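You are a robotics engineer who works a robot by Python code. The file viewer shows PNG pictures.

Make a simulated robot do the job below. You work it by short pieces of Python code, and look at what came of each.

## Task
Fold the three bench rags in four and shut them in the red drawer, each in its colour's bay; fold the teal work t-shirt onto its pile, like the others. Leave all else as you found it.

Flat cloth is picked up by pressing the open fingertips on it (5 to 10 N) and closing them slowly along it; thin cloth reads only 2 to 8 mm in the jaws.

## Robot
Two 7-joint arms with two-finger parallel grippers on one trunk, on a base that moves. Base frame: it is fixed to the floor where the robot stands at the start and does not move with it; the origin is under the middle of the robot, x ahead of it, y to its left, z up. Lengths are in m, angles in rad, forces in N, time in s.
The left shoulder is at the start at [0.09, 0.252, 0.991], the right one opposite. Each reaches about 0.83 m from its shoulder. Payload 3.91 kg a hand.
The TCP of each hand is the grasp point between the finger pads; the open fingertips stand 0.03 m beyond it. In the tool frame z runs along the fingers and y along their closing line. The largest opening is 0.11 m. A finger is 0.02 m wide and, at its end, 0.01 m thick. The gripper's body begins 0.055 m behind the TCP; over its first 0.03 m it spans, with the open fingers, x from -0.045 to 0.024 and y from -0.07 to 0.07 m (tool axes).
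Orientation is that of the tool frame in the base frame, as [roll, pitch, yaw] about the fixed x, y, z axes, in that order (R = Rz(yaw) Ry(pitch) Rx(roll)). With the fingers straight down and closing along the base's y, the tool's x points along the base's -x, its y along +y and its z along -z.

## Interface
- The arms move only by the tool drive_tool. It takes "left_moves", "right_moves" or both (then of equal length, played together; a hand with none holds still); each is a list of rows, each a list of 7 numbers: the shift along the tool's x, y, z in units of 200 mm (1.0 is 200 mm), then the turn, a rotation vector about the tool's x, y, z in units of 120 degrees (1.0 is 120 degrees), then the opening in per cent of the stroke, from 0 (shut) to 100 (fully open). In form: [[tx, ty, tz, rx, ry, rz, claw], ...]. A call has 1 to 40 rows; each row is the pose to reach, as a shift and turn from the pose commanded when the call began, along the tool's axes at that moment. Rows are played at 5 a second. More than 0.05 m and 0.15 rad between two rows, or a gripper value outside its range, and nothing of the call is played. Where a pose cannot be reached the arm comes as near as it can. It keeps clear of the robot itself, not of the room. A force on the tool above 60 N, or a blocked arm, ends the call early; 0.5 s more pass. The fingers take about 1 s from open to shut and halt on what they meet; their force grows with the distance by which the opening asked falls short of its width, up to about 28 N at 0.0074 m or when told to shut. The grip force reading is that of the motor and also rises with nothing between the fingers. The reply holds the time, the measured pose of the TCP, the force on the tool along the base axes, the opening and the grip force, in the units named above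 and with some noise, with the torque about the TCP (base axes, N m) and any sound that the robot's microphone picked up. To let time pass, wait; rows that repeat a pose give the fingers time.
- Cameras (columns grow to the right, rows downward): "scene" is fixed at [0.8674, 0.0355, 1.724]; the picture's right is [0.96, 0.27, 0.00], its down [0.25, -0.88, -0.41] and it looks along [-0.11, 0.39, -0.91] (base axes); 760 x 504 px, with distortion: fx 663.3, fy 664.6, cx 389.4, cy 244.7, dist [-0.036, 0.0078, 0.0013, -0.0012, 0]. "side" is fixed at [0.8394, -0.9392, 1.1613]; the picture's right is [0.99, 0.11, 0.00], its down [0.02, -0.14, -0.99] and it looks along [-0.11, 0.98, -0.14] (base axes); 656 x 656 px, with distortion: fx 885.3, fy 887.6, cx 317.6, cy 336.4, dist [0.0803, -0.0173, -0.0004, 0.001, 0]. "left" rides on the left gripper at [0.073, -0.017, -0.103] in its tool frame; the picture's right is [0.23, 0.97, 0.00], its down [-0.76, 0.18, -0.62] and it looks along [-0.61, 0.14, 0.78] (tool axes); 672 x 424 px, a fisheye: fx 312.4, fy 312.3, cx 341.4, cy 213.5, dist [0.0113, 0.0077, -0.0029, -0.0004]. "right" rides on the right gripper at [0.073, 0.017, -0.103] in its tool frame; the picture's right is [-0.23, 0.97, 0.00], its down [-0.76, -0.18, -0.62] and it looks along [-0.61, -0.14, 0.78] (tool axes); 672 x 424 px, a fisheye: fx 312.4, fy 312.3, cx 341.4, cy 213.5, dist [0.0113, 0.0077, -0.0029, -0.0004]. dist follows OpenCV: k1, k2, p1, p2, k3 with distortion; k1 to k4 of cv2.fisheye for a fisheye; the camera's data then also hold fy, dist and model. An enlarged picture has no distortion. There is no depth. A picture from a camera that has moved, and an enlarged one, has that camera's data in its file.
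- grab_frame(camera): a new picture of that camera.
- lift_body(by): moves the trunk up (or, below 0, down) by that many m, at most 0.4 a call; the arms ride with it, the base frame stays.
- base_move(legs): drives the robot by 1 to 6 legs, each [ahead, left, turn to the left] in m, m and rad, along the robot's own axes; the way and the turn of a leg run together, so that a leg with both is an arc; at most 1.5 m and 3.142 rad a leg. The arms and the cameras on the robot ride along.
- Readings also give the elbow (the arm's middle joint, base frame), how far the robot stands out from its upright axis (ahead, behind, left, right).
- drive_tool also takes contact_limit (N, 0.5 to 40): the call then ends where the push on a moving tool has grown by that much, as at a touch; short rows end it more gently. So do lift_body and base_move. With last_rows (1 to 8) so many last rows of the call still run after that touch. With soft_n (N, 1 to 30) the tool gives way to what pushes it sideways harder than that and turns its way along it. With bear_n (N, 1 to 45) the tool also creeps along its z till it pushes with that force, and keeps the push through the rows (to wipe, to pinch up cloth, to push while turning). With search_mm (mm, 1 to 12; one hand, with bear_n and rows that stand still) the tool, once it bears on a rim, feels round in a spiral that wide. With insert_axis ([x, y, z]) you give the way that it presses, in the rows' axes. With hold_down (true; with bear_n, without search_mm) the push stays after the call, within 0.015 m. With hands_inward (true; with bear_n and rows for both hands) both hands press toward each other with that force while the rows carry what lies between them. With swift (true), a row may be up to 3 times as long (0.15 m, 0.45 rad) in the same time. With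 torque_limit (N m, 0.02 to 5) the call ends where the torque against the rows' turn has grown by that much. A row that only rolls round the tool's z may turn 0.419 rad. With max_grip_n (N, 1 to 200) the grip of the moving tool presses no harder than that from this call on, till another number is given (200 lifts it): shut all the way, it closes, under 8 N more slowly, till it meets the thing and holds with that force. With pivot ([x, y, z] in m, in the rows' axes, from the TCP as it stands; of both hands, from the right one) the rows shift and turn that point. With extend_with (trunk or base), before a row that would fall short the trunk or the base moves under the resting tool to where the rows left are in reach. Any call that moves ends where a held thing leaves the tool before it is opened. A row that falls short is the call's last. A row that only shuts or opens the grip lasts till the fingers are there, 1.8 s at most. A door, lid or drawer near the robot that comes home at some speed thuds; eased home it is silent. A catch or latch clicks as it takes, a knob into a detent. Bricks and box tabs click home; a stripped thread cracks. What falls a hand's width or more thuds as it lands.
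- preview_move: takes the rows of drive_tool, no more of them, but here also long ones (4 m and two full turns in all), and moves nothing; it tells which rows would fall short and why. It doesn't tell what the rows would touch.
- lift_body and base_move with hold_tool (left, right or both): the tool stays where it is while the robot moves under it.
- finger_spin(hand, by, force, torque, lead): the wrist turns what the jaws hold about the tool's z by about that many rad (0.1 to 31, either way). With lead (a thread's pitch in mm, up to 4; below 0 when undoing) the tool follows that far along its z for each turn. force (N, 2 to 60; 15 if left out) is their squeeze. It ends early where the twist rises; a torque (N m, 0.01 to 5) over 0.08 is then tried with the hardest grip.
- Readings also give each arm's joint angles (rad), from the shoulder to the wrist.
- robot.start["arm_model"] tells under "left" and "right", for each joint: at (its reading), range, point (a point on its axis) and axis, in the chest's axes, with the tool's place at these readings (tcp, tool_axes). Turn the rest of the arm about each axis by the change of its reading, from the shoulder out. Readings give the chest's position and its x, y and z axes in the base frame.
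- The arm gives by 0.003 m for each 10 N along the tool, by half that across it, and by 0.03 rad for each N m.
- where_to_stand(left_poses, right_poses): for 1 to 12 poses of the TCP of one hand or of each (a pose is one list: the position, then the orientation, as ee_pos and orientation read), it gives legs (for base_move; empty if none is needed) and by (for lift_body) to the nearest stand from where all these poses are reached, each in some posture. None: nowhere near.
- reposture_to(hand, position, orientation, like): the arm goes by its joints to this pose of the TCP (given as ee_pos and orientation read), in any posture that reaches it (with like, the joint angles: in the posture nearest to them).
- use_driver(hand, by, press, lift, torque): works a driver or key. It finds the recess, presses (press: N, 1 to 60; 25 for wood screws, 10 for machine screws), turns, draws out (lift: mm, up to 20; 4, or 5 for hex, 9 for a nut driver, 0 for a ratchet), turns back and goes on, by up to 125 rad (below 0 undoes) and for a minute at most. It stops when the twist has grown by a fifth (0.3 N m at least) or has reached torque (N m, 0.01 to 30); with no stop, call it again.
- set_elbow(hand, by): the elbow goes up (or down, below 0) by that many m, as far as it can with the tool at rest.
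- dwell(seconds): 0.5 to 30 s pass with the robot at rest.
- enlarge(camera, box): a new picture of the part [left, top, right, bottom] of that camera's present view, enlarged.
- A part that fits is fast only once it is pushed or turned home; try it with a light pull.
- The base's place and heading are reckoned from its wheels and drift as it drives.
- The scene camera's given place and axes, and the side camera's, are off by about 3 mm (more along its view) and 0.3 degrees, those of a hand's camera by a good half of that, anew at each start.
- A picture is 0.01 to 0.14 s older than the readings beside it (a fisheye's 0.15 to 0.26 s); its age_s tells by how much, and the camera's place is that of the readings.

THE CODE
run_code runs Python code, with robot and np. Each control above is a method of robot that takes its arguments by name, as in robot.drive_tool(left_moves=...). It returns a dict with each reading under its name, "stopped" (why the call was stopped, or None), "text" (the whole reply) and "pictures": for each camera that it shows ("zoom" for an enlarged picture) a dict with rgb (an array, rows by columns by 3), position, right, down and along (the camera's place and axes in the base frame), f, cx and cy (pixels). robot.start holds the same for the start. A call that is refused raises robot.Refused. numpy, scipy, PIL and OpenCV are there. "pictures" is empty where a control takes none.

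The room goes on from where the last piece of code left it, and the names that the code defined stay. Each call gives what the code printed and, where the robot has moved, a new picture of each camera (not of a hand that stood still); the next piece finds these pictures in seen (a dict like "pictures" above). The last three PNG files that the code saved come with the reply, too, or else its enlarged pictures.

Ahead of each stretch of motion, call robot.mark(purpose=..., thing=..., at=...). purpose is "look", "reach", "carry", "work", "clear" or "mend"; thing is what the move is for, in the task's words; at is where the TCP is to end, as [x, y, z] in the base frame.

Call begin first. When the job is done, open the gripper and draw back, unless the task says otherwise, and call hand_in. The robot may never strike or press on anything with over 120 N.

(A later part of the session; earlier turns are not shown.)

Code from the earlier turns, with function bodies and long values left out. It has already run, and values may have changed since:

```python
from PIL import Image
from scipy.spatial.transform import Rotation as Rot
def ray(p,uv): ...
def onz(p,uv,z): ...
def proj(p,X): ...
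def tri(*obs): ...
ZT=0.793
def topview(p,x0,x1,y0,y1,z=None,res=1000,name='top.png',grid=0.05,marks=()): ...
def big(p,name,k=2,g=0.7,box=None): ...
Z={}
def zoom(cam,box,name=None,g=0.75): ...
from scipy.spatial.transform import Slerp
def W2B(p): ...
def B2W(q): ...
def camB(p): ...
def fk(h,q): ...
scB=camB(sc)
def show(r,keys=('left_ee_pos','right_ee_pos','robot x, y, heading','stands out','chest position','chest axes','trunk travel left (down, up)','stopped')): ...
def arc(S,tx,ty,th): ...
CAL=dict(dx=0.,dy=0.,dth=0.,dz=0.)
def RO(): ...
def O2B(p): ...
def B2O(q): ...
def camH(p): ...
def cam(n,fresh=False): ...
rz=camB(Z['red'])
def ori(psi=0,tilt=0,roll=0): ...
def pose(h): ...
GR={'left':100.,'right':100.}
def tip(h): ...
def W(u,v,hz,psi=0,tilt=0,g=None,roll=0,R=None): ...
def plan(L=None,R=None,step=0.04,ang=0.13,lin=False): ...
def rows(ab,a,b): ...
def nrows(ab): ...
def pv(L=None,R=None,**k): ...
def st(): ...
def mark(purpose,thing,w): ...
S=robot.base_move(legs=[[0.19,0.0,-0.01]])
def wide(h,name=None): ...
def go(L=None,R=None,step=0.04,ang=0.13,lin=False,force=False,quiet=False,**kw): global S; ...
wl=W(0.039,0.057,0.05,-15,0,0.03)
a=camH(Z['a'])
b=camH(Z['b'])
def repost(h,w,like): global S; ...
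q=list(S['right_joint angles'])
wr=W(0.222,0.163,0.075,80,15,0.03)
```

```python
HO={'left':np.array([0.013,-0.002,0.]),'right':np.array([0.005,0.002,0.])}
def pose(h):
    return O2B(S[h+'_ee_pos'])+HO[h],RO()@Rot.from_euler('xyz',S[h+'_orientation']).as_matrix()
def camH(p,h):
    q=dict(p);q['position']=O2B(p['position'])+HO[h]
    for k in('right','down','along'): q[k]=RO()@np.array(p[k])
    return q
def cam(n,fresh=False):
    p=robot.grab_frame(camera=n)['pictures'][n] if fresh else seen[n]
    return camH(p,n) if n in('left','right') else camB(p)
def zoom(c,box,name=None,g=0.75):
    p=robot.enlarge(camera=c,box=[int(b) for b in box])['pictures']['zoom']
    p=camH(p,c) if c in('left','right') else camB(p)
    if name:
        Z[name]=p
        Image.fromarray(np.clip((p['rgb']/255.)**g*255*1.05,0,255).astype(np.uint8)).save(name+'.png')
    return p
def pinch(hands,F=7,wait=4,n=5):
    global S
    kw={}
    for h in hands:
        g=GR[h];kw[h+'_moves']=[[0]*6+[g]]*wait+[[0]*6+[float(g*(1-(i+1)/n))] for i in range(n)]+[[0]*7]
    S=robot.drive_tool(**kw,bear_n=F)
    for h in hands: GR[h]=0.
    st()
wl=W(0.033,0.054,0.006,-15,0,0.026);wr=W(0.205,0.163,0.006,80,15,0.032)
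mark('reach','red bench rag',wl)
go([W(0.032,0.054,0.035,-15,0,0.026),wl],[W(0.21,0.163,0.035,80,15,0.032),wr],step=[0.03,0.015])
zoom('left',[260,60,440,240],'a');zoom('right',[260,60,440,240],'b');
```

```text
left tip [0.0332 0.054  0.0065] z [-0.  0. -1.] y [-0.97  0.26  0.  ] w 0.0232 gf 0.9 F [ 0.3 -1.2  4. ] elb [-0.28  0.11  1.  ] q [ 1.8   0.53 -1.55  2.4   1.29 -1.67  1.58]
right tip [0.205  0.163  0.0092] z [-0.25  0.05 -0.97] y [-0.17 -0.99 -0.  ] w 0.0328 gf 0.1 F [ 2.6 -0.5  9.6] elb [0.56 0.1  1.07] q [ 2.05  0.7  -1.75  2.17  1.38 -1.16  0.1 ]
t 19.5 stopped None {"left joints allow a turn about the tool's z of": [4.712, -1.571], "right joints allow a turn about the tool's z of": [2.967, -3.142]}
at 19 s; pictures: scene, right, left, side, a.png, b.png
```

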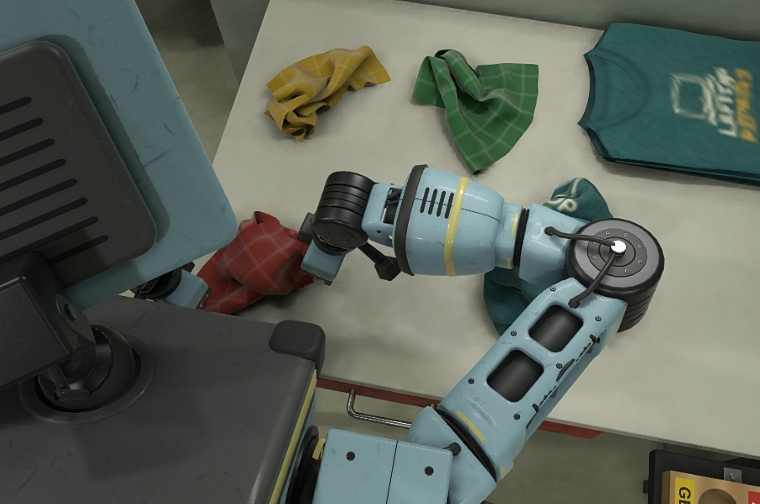

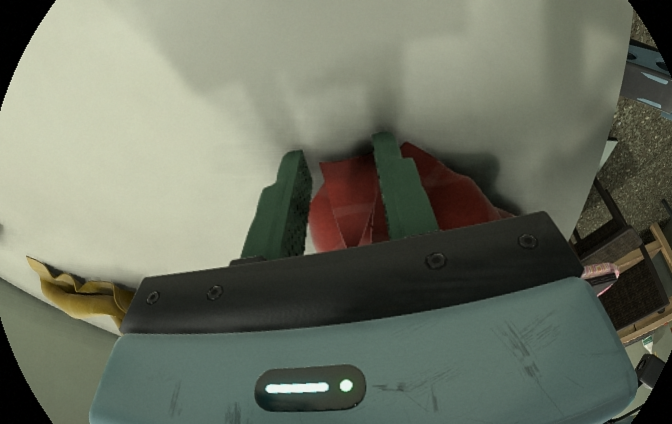

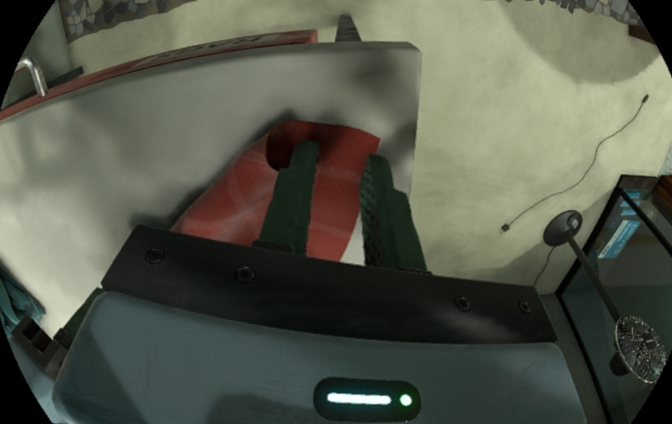

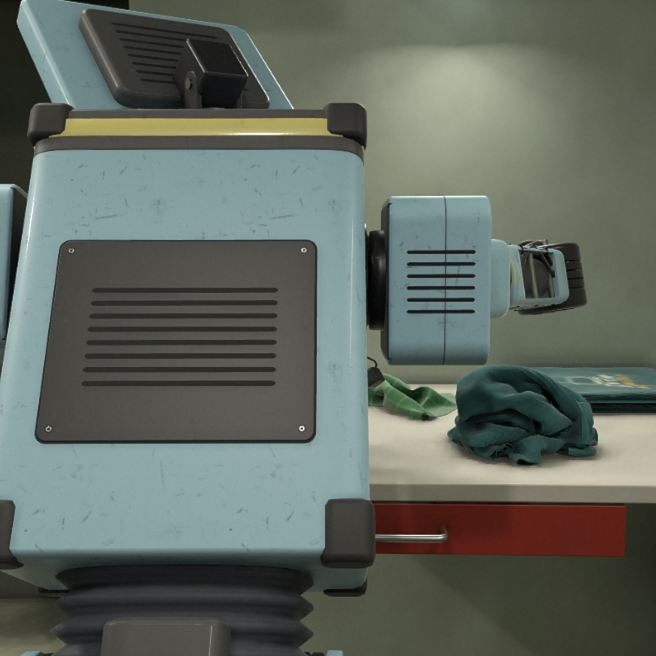

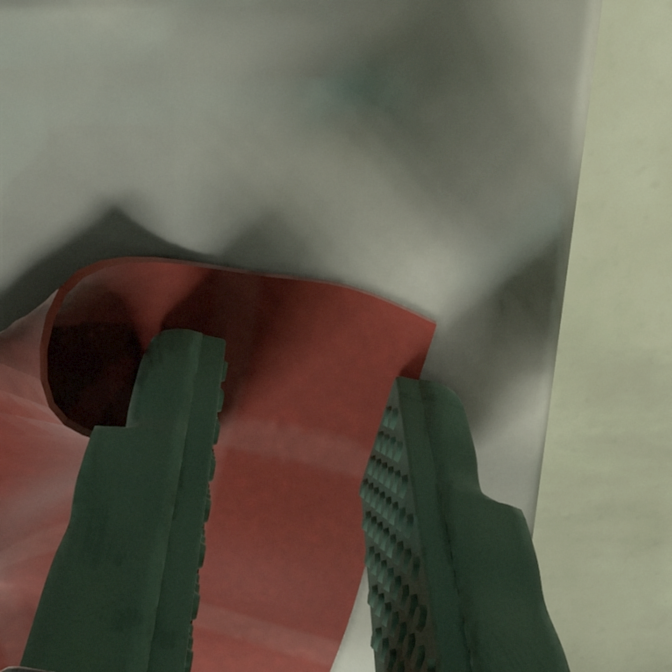

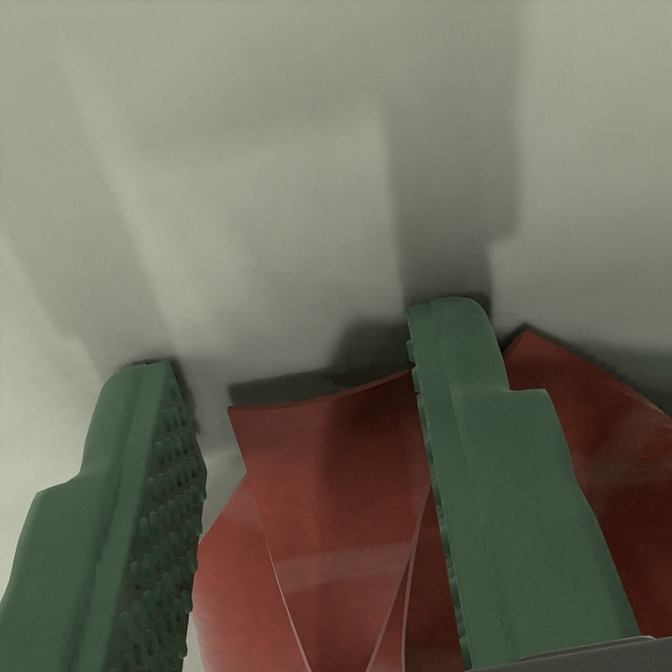

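```python
HO['left'][2]=-0.005;HO['right'][2]=-0.005
pinch(['left','right'],wait=2)
zoom('left',[260,60,440,240],'a');zoom('right',[260,60,440,240],'b');
```

```text
left tip [0.033  0.0541 0.0015] z [ 0.  0. -1.] y [-0.97  0.26 -0.  ] w 0.0 gf 22.2 F [ 0.2 -0.2  7. ] elb [-0.28  0.11  1.  ] q [ 1.8   0.54 -1.55  2.4   1.29 -1.67  1.58]
right tip [0.2052 0.1628 0.0043] z [-0.26  0.05 -0.97] y [-0.17 -0.99 -0.  ] w 0.002 gf 23.6 F [ 0.4 -1.2  4.7] elb [0.56 0.1  1.07] q [ 2.05  0.7  -1.75  2.17  1.38 -1.16  0.1 ]
t 21.7 stopped None {'left_mean force': [-0.14, -0.25, 6.66], 'right_mean force': [1.74, -1.23, 6.76], "left joints allow a turn about the tool's z of": [4.712, -1.571], "right joints allow a turn about the tool's z of": [2.967, -3.142]}
at 22 s; pictures: scene, right, left, side, a.png, b.png
```

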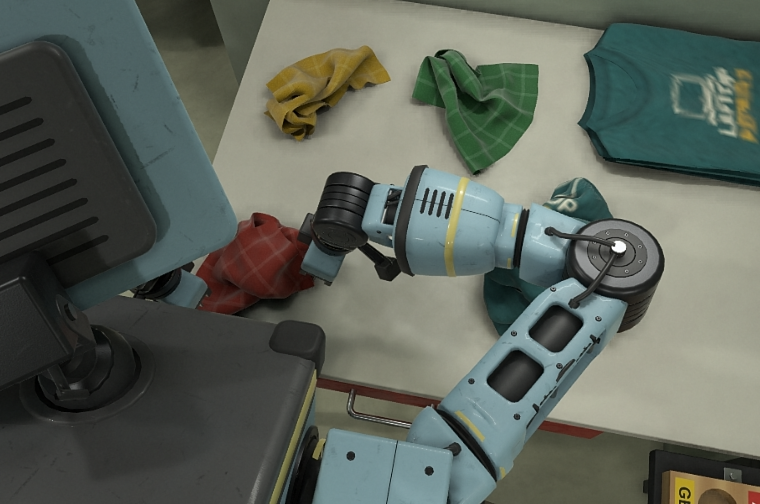

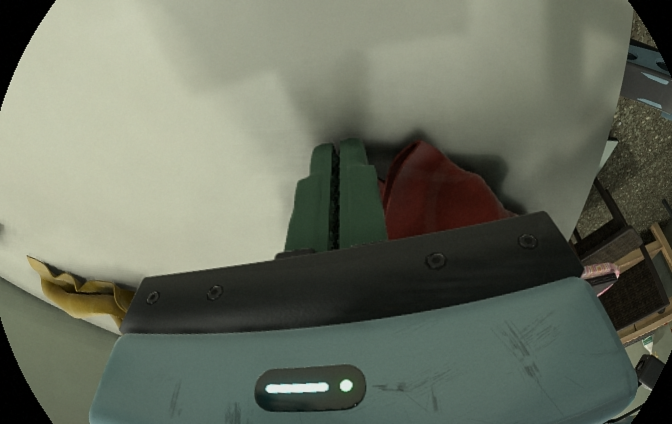

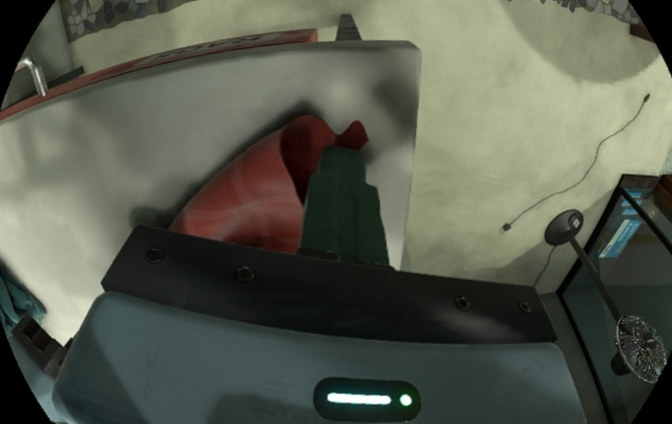

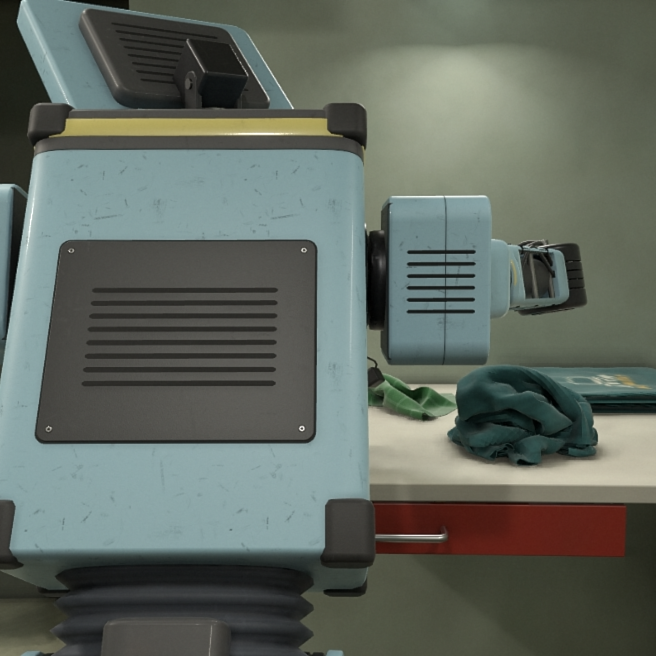

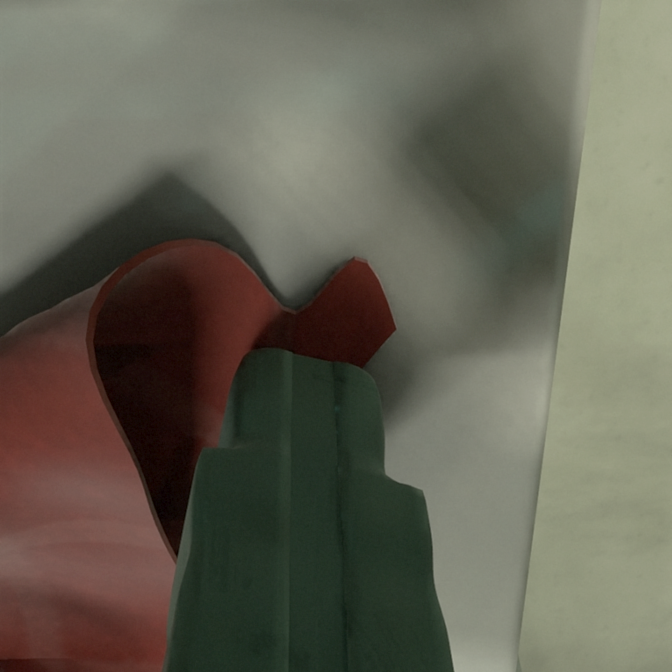

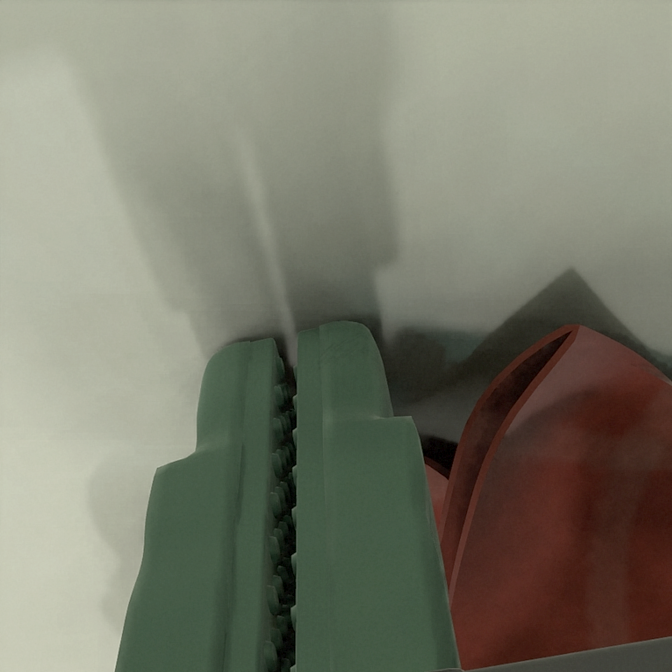

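```python
wl=W(0.11,0.27,0.30,-85,55);wr=W(0.33,0.29,0.30,90,55)
mark('work','red bench rag',wl)
go([W(0.05,0.10,0.04,-25,5),W(0.08,0.2,0.13,-55,25),wl],[W(0.21,0.26,0.04,105,15),W(0.26,0.32,0.13,105,30),wr],step=0.03)
wide=lambda h,name: zoom(h,[0,0,672,424],name)
zoom('left',[180,20,500,300],'a');zoom('right',[180,20,500,300],'b');
```

```text
left tip [0.109  0.2708 0.2969] z [ 0.82  0.07 -0.58] y [-0.09  1.   -0.01] w 0.0 gf 22.0 F [ 2.7 -2.3  2.3] elb [-0.31  0.11  1.06] q [ 1.96  0.6  -0.96  1.75  1.87 -1.21 -0.34]
right tip [0.3296 0.2903 0.2974] z [-0.82 -0.   -0.58] y [-0. -1.  0.] w 0.002 gf 24.3 F [ 0.4 -0.7 -0.5] elb [0.63 0.03 1.11] q [ 2.17  0.99 -1.25  1.53  2.38 -1.39 -0.94]
t 25.2 stopped None {"left joints allow a turn about the tool's z of": [2.618, -3.84], "right joints allow a turn about the tool's z of": [4.189, -2.269]}
at 27 s; pictures: scene, right, left, side, a.png, b.png
```

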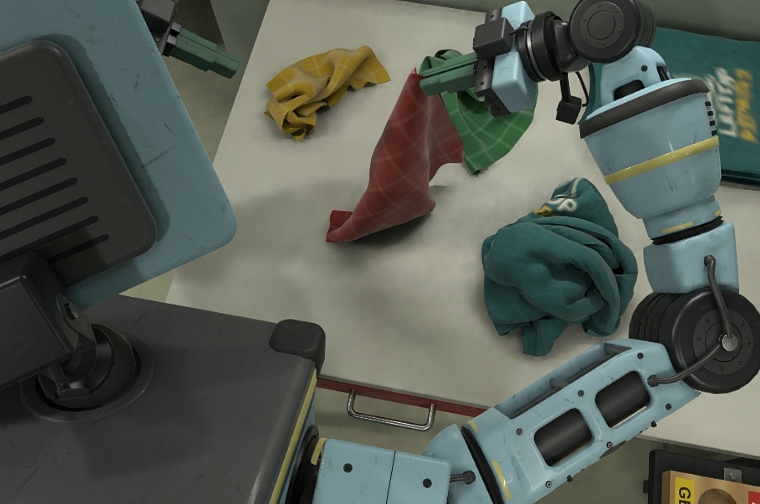

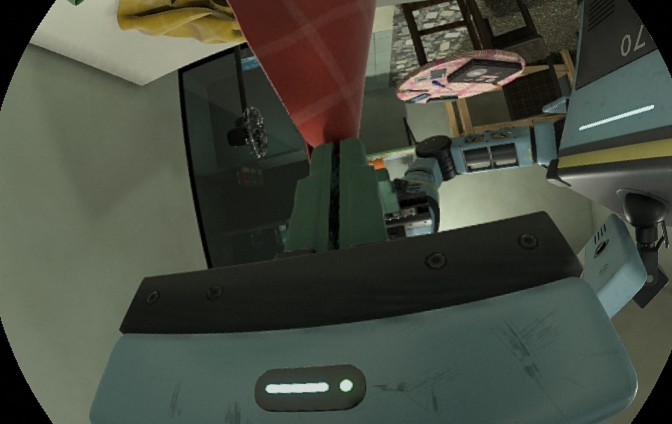

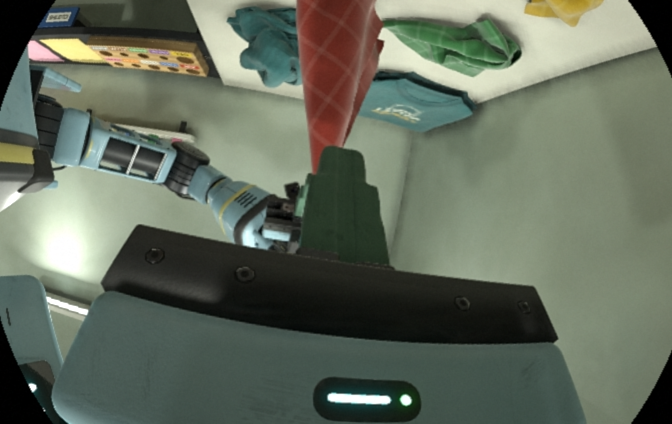

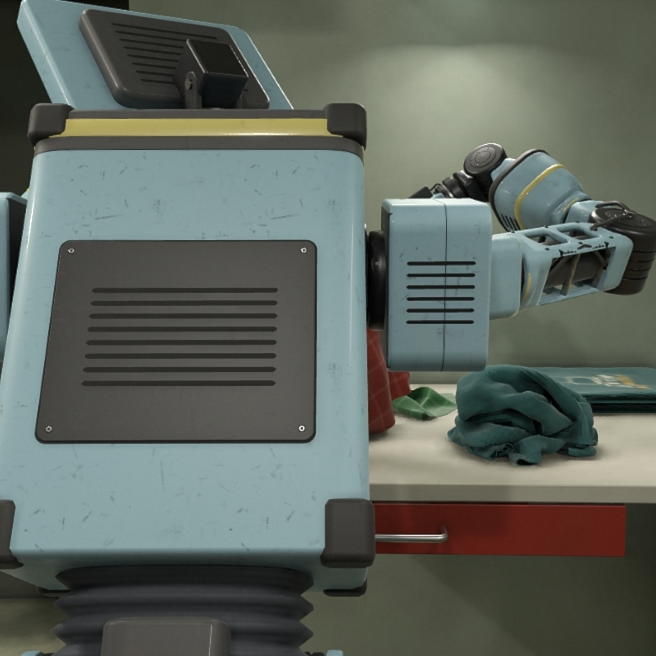

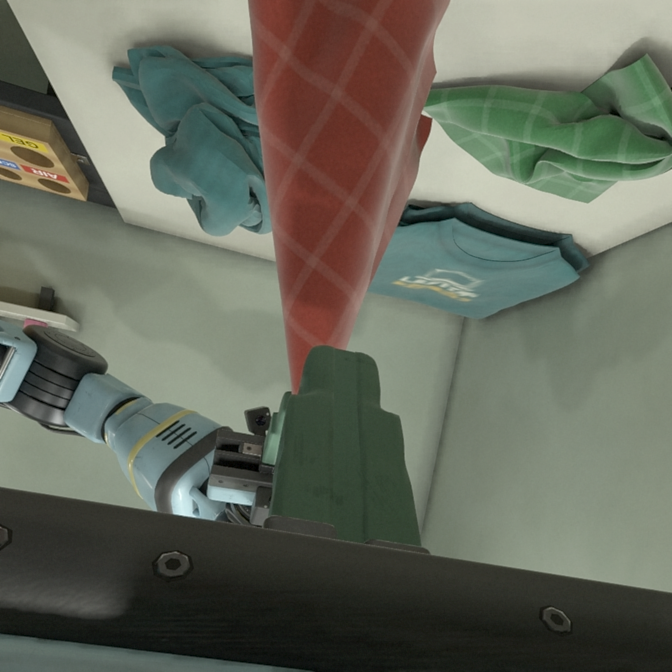

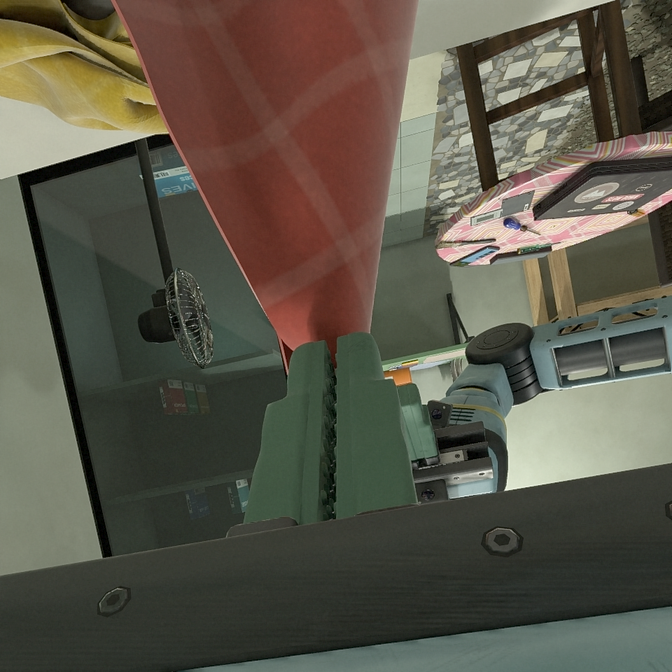

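```python
zoom('scene',[280,55,520,260],'a');wide('left','b');wide('right','c');
```

```text
at 31 s; pictures: a.png, b.png, c.png
```

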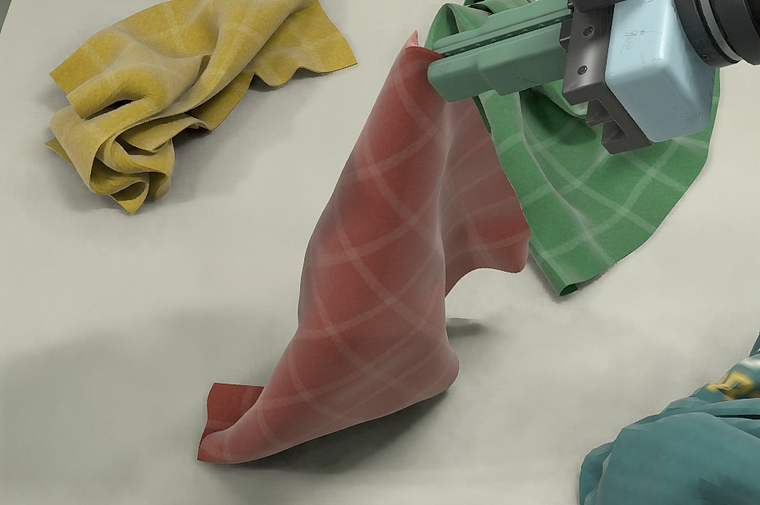

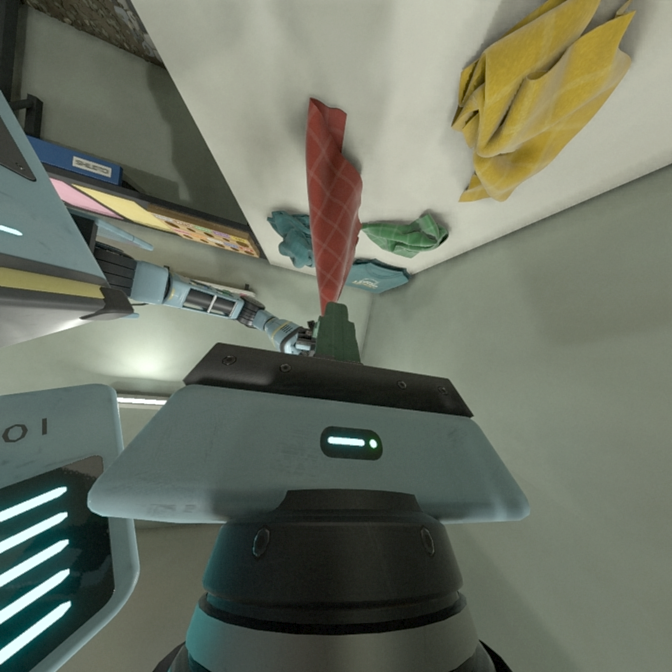

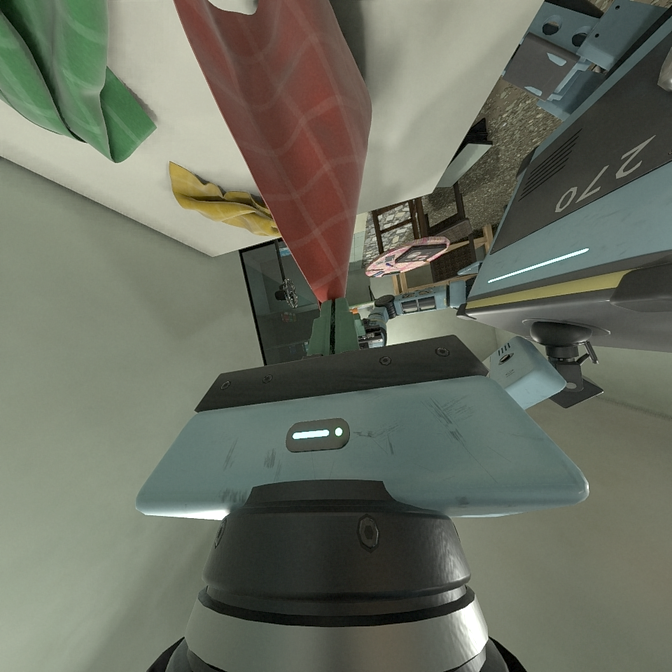

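```python
zoom('left',[270,0,420,80],'a1');zoom('left',[200,0,480,100],'a2');zoom('side',[340,300,480,450],'a3');
print(Z['a1']['f'],Z['a1']['cx'],Z['a1']['cy'],Z['a1']['along'],cam('left')['along'])
```

```text
1157.9 319.0 1078.2 [0.9724 0.2292 0.0448] [0.9723 0.2292 0.0448]
at 31 s; pictures: a1.png, a2.png, a3.png
```

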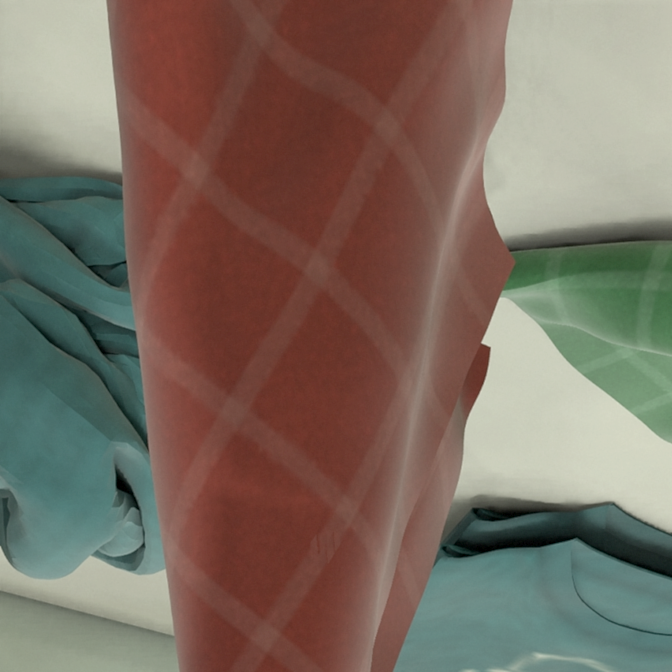

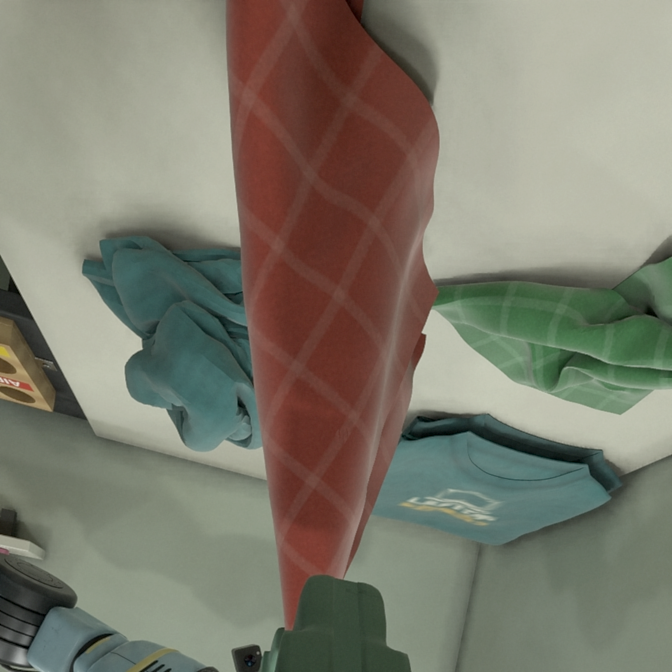

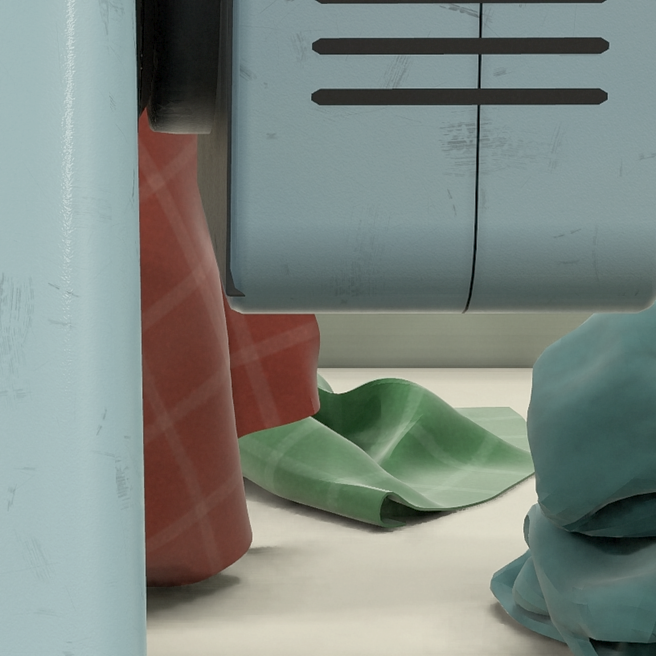

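```python
print(tri((Z['a'],(525,270)),(Z['a3'],(318,412))),tri((Z['a1'],(488,346)),(Z['a3'],(318,412))))
wl=W(0.10,0.22,0.17,-70,20,0.045);wr=W(0.35,0.05,0.04,85,15)
mark('mend','red bench rag',wr)
go([W(0.10,0.25,0.24,-80,40,0.03),wl],[W(0.335,0.17,0.19,90,35),wr],step=0.03)
zoom('scene',[200,120,480,380],'a');wide('left','b');wide('right','c');
```

```text
(array([0.391 , 0.3451, 0.8457]), [0.001, 0.001]) (array([0.3908, 0.3529, 0.8447]), [0.0005, 0.0005])
PREVIEW right hand would fall short: row 11, 12 (row 11: joint 4 at its end (1 is at the shoulder); short by 0.024 m and 0.052 rad; the last pose is in reach with the trunk moved by 0.1 m; with extend_with the robot looks for a place from which the rows are in reach)
Traceback (most recent call last):
  File "code22", line 5, in <module>
    go([W(0.10,0.25,0.24,-80,40,0.03),wl],[W(0.335,0.17,0.19,90,35),wr],step=0.03)
    ~~^^^^^^^^^^^^^^^^^^^^^^^^^^^^^^^^^^^^^^^^^^^^^^^^^^^^^^^^^^^^^^^^^^^^^^^^^^^^
  File "code15", line 9, in go
    if not force: raise RuntimeError('not in reach')
                  ^^^^^^^^^^^^^^^^^^^^^^^^^^^^^^^^^^
RuntimeError: not in reach
at 31 s; pictures: scene, side
```

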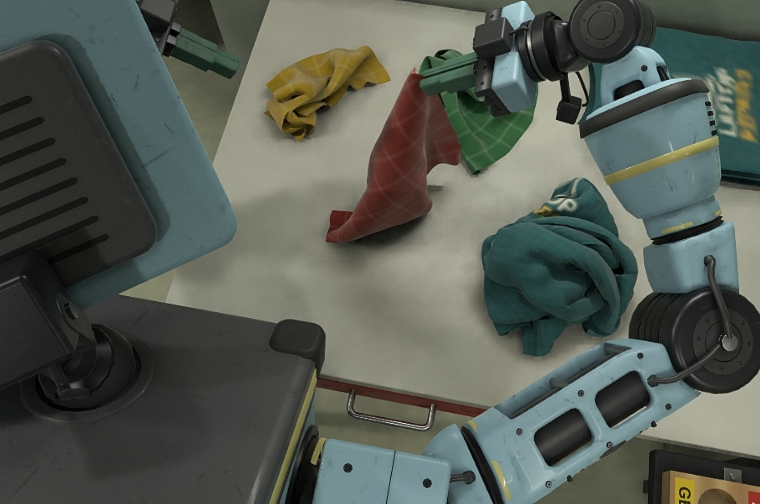

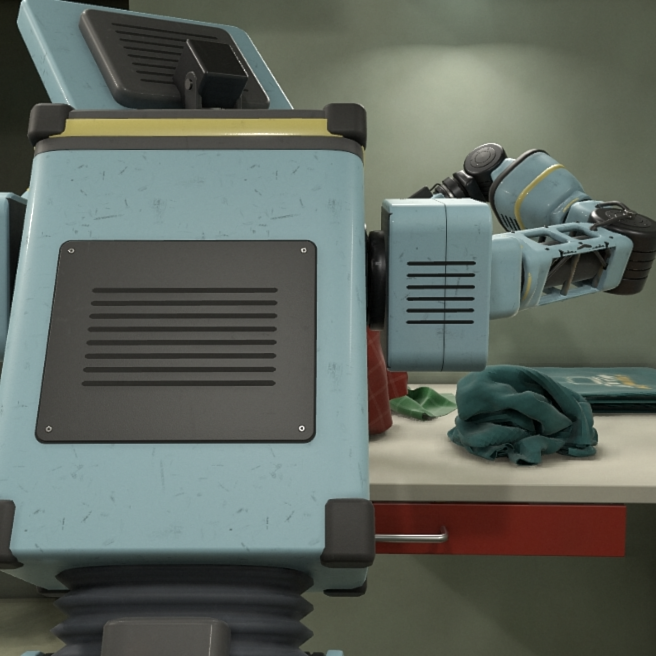

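```python
wl=W(0.10,0.22,0.17,-70,20,0.045);wr=W(0.35,0.07,0.04,100,20,roll=0)
wr=W(0.35,0.07,0.04,R=Rot.from_euler('x',-8,degrees=True).as_matrix()@ori(95,20))
mark('mend','red bench rag',wr)
go([W(0.10,0.25,0.24,-80,40,0.03),wl],[W(0.335,0.17,0.19,90,35),wr],step=0.03)
zoom('scene',[200,120,480,380],'a');wide('left','b');wide('right','c');
```

```text
left tip [0.1003 0.2212 0.1699] z [ 0.32  0.13 -0.94] y [-0.35  0.94  0.01] w 0.0461 gf 0.1 F [ 1.5 -1.9  1.6] elb [-0.27  0.13  1.09] q [ 2.11  0.5  -1.3   1.94  1.59 -1.49  0.23]
right tip [0.3493 0.0703 0.0394] z [-0.34 -0.16 -0.93] y [ 0.09 -0.99  0.14] w 0.002 gf 23.0 F [ 0.5 -0.5  0.1] elb [ 0.68 -0.06  1.07] q [ 1.93  1.31 -1.55  2.4   1.74 -1.28 -0.59]
t 33.6 stopped None {"left joints allow a turn about the tool's z of": [3.142, -2.793], "right joints allow a turn about the tool's z of": [3.491, -2.269]}
at 34 s; pictures: scene, right, left, side, a.png, b.png, c.png
```

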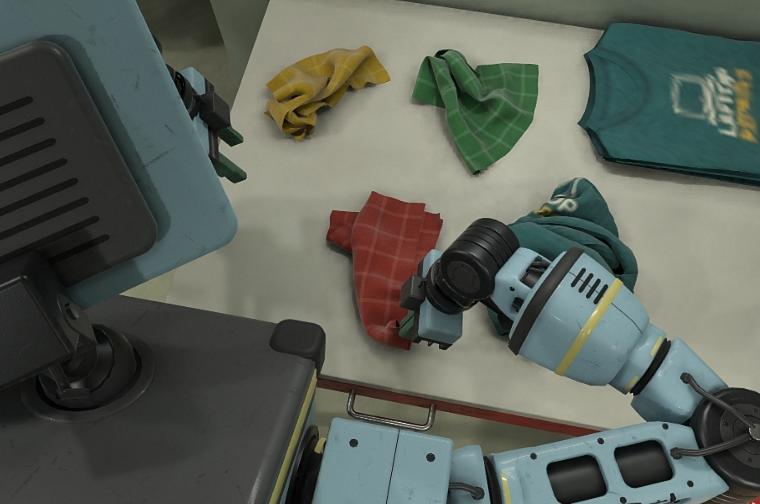

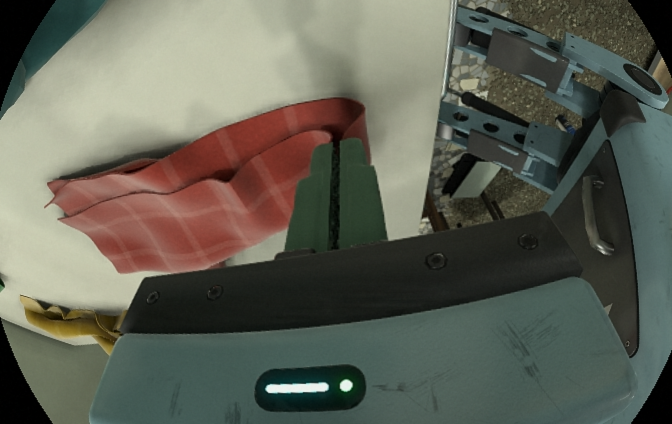

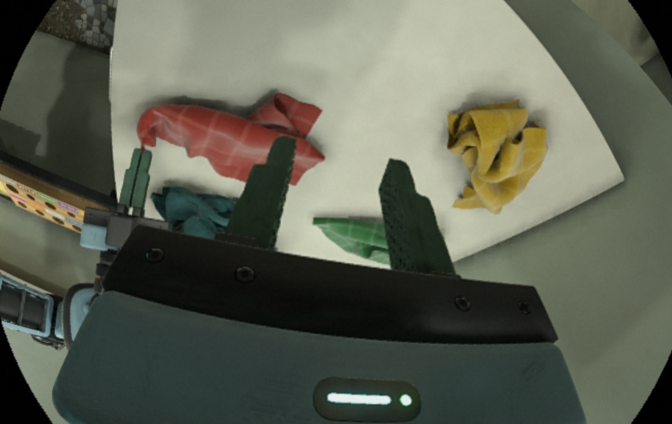

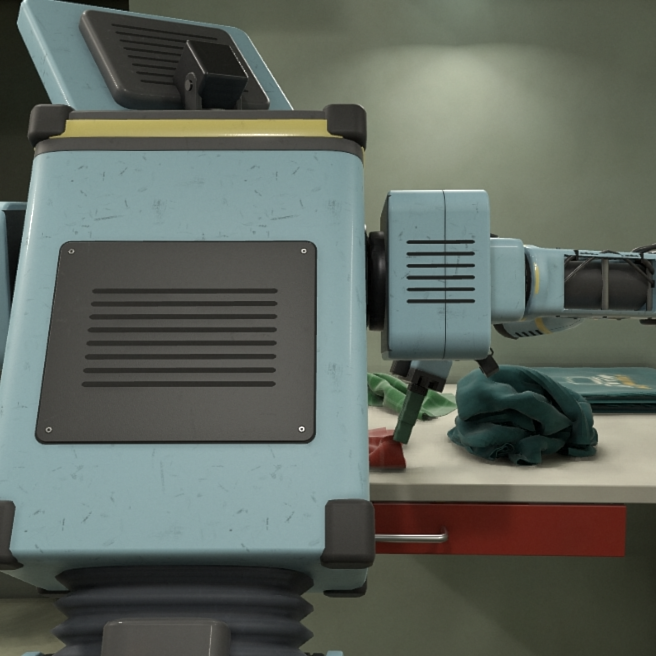

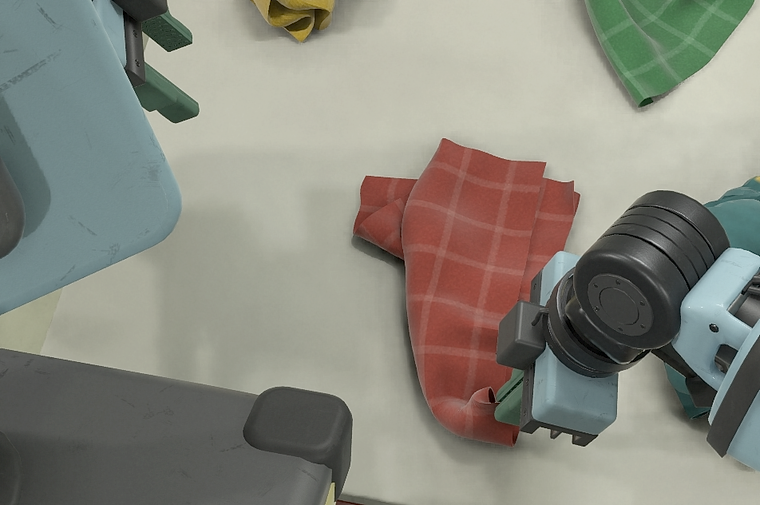

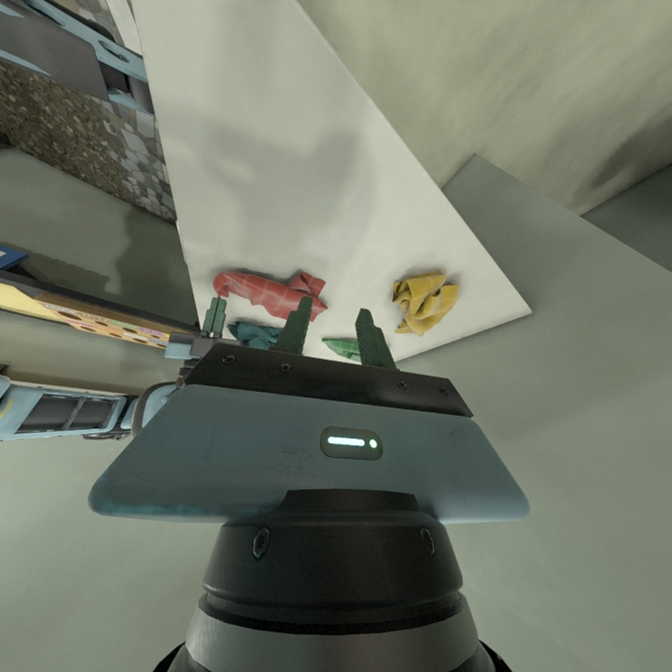

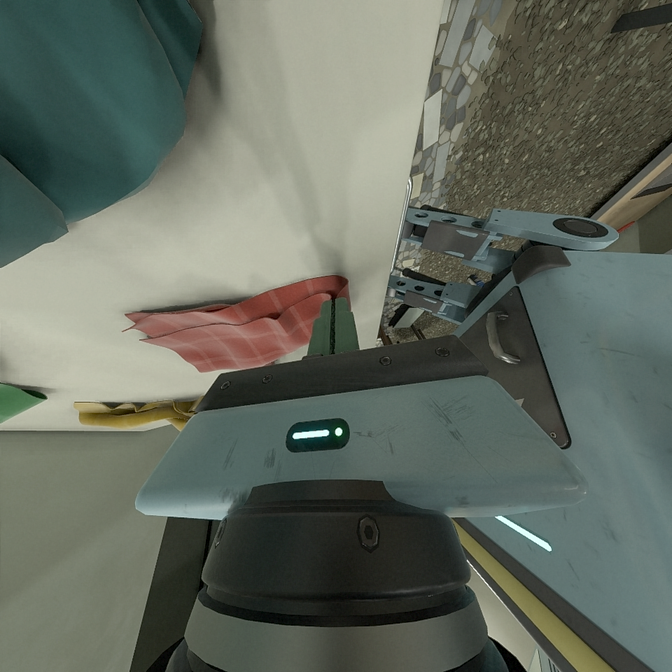

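```python
def tv(c,u0,u1,v0,v1,name='top.png',hz=0.003,res=None,grid=0.02,marks=()):
    p=cam(c,True);z=ZT+hz
    uu,vv=np.meshgrid(np.linspace(u0,u1,5),np.linspace(v0,v1,5))
    uv=proj(p,np.stack([uu.ravel(),vv.ravel(),np.full(25,z)],1));H,Wd=p['rgb'].shape[:2]
    box=[max(0,uv[:,0].min()-2),max(0,uv[:,1].min()-2),min(Wd,uv[:,0].max()+2),min(H,uv[:,1].max()+2)]
    q=zoom(c,box);res=res or 900/max(u1-u0,v1-v0)
    topview(q,u0,u1,v0,v1,z=z,res=res,name=name,grid=grid,marks=marks);return q
tv('scene',0.17,0.43,0.16,0.38,'a.png');zoom('right',[30,150,170,290],'b');
```

```text
at 34 s; pictures: a.png, b.png
```

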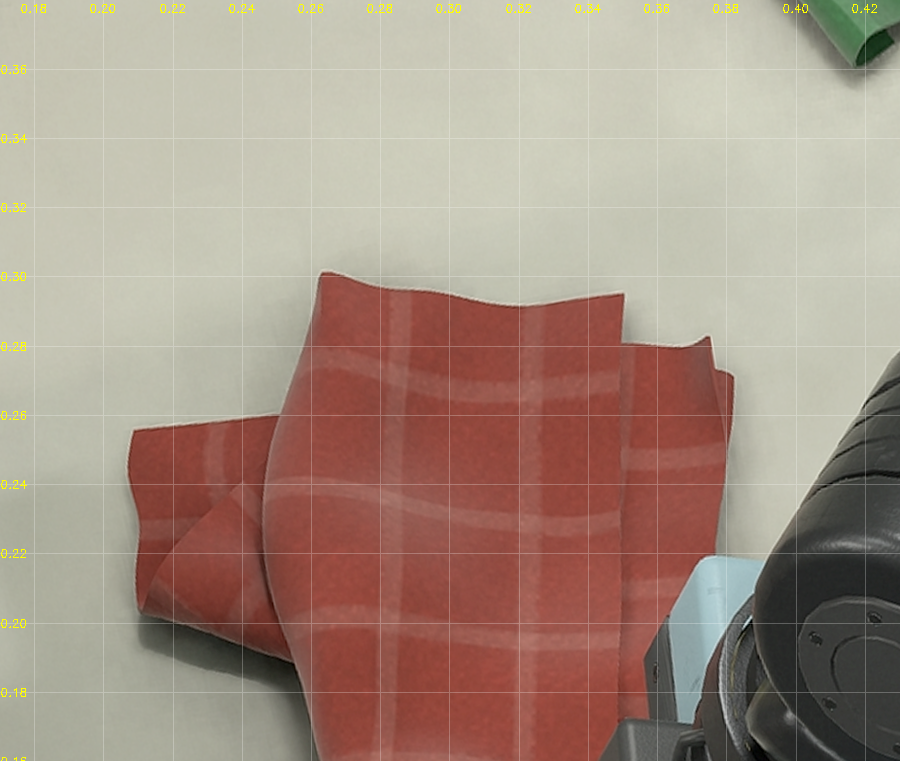

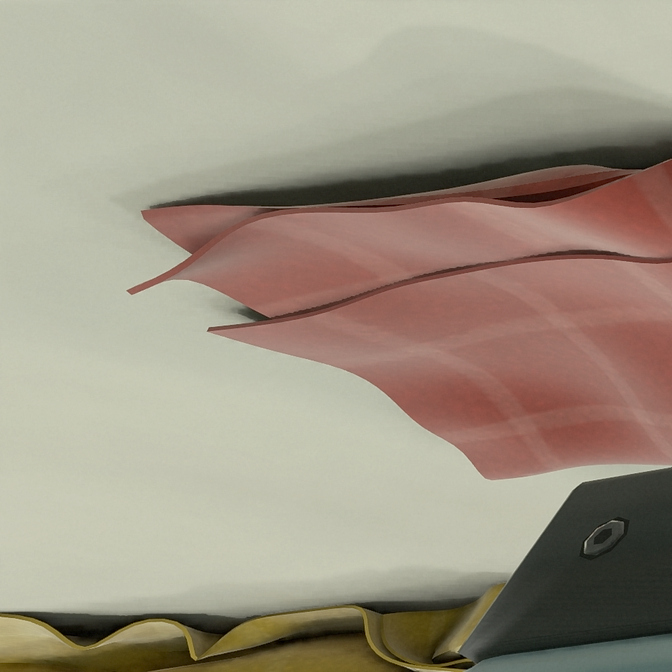

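```python
q=tv('scene',0.17,0.43,0.16,0.38,None)
uv=proj(q,[[0.3503,0.295,ZT+.003],[0.3753,0.2825,ZT+.003]])
print(tri((q,uv[0]),(Z['b'],(208,330))),tri((q,uv[1]),(Z['b'],(128,293))))
wl=W(0.318,0.285,0.04,-180,-22,0.046)
mark('reach','red bench rag',wl)
go([W(0.24,0.28,0.11,-135,-5),wl],None)
zoom('left',[220,40,460,260],'a');
```

```text
(array([0.3474, 0.2897, 0.7998]), [0.0042, 0.0042]) (array([0.372 , 0.2718, 0.8105]), [0.0045, 0.0045])
PREVIEW left hand would fall short: row 11, 12, 13, 14, 15, 16 (row 11: the arm would meet the robot's body; short by 0.012 m and 0.105 rad; no clear posture reaches the last pose from here; it does with the base -0.071 m ahead and -0.071 to the left; it does with the tool turned by [0.209, -0.157, -0.07] rad about the base axes; with extend_with the robot looks for a place from which the rows are in reach)
Traceback (most recent call last):
  File "code25", line 7, in <module>
    go([W(0.24,0.28,0.11,-135,-5),wl],None)
    ~~^^^^^^^^^^^^^^^^^^^^^^^^^^^^^^^^^^^^^
  File "code15", line 9, in go
    if not force: raise RuntimeError('not in reach')
                  ^^^^^^^^^^^^^^^^^^^^^^^^^^^^^^^^^^
RuntimeError: not in reach
at 34 s; pictures: scene, side, 063_zoom.png
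```

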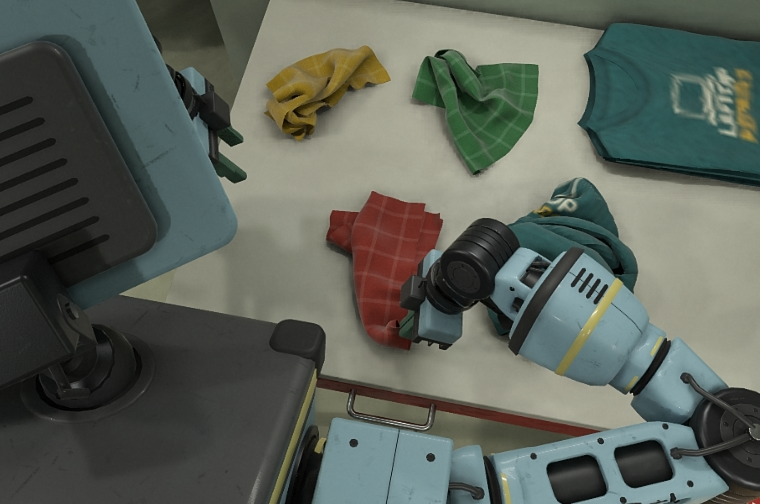

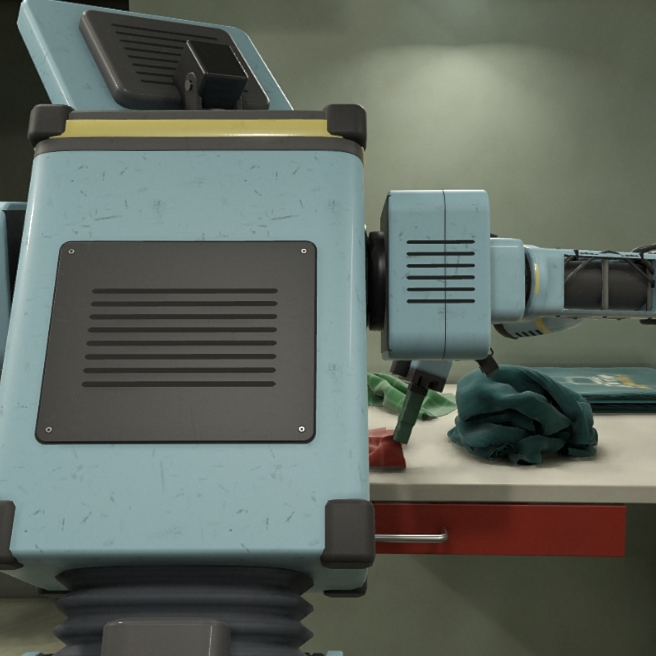

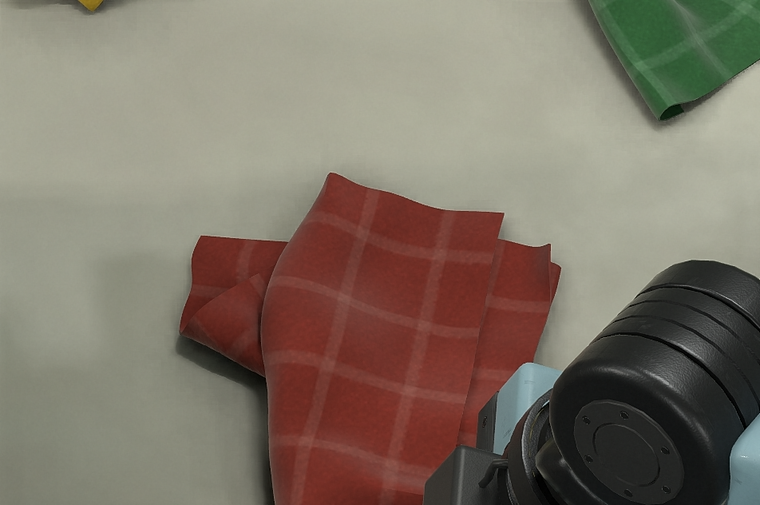

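```python
st()
Rx=lambda a:Rot.from_euler('x',a,degrees=True).as_matrix()
Ry=lambda a:Rot.from_euler('y',a,degrees=True).as_matrix()
for nm,l,r in [('a',W(0.318,0.285,0.0,-180,-10,0.046),None),('b',W(0.318,0.285,0.0,-180,-22,0.046),W(0.40,0.04,0.04,80,35)),('b2',W(0.318,0.285,0.0,-180,-12,0.046),W(0.38,0.06,0.05,90,35)),('c',W(0.322,0.283,0.0,-160,-5,0.046),None),('d',W(0.325,0.28,0.0,-140,10,0.046),None),('e',W(0.33,0.27,0.0,-90,25,0.046),None),('f',W(0.318,0.285,0.0,0,15,0.046),W(0.38,0.06,0.05,90,35))]:
    print(nm,pv([(np.array([0.24,0.28,ZT+0.14]),Slerp([0,1],Rot.from_matrix([pose('left')[1],l[1]]))(0.6).as_matrix(),None),l],[r] if r else None))
```

```text
left tip [0.1003 0.2212 0.1699] z [ 0.32  0.13 -0.94] y [-0.35  0.94  0.01] w 0.0461 gf 0.1 F [ 1.5 -1.9  1.6] elb [-0.27  0.13  1.09] q [ 2.11  0.5  -1.3   1.94  1.59 -1.49  0.23]
right tip [0.3493 0.0703 0.0394] z [-0.34 -0.16 -0.93] y [ 0.09 -0.99  0.14] w 0.002 gf 23.0 F [ 0.5 -0.5  0.1] elb [ 0.68 -0.06  1.07] q [ 1.93  1.31 -1.55  2.4   1.74 -1.28 -0.59]
t 33.6 stopped None {"left joints allow a turn about the tool's z of": [3.142, -2.793], "right joints allow a turn about the tool's z of": [3.491, -2.269]}
a (16, "left hand would fall short: row 13, 14, 15, 16 (row 13: the arm would meet the robot's body; short by 0.007 m and 0.035 rad; no clear posture reaches the last pose from here; it does with the base 0.0 m ahead and -0.1 to the left; it does with the tool turned by [0.209, -0.157, -0.035] rad about the base axes; with extend_with the robot looks for a place from which the rows are in reach)")
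b (16, "left hand would fall short: row 14, 15, 16 (row 14: the arm would meet the robot's body; short by 0.023 m and 0.122 rad; no clear posture reaches the last pose from here; it does with the base -0.071 m ahead and -0.071 to the left; it does with the tool turned by [0.209, -0.157, -0.07] rad about the base axes; with extend_with the robot looks for a place from which the rows are in reach)")
b2 (16, "left hand would fall short: row 13, 14, 15, 16 (row 13: the arm would meet the robot's body; short by 0.005 m and 0.035 rad; no clear posture reaches the last pose from here; it does with the base 0.0 m ahead and -0.1 to the left; it does with the tool turned by [0.209, -0.157, -0.035] rad about the base axes; with extend_with the robot looks for a place from which the rows are in reach)")
c (13, "left hand would fall short: row 10, 11, 12, 13 (row 10: the arm would meet the robot's body; short by 0.004 m and 0.017 rad; no clear posture reaches the last pose from here; it does with the base 0.0 m ahead and -0.1 to the left; it does with the tool turned by [0.489, -0.175, -0.035] rad about the base axes; with extend_with the robot looks for a place from which the rows are in reach)")
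d (10, "left hand would fall short: row 9, 10 (row 9: the arm would meet the robot's body; short by 0.037 m and 0.122 rad; no clear posture reaches the last pose from here; it does with the base 0.0 m ahead and -0.1 to the left; it does with the tool turned by [0.367, -0.349, 0.087] rad about the base axes; with extend_with the robot looks for a place from which the rows are in reach)")
e (8, 'every row is in reach')
f (10, "left hand would fall short: row 9, 10 (row 9: the arm would meet the robot's body; short by 0.012 m and 0.035 rad; no clear posture reaches the last pose from here; it does with the base 0.0 m ahead and -0.1 to the left; it does with the tool turned by [0.035, -0.244, -0.07] rad about the base axes; with extend_with the robot looks for a place from which the rows are in reach)")
at 34 s; pictures: scene, side
```

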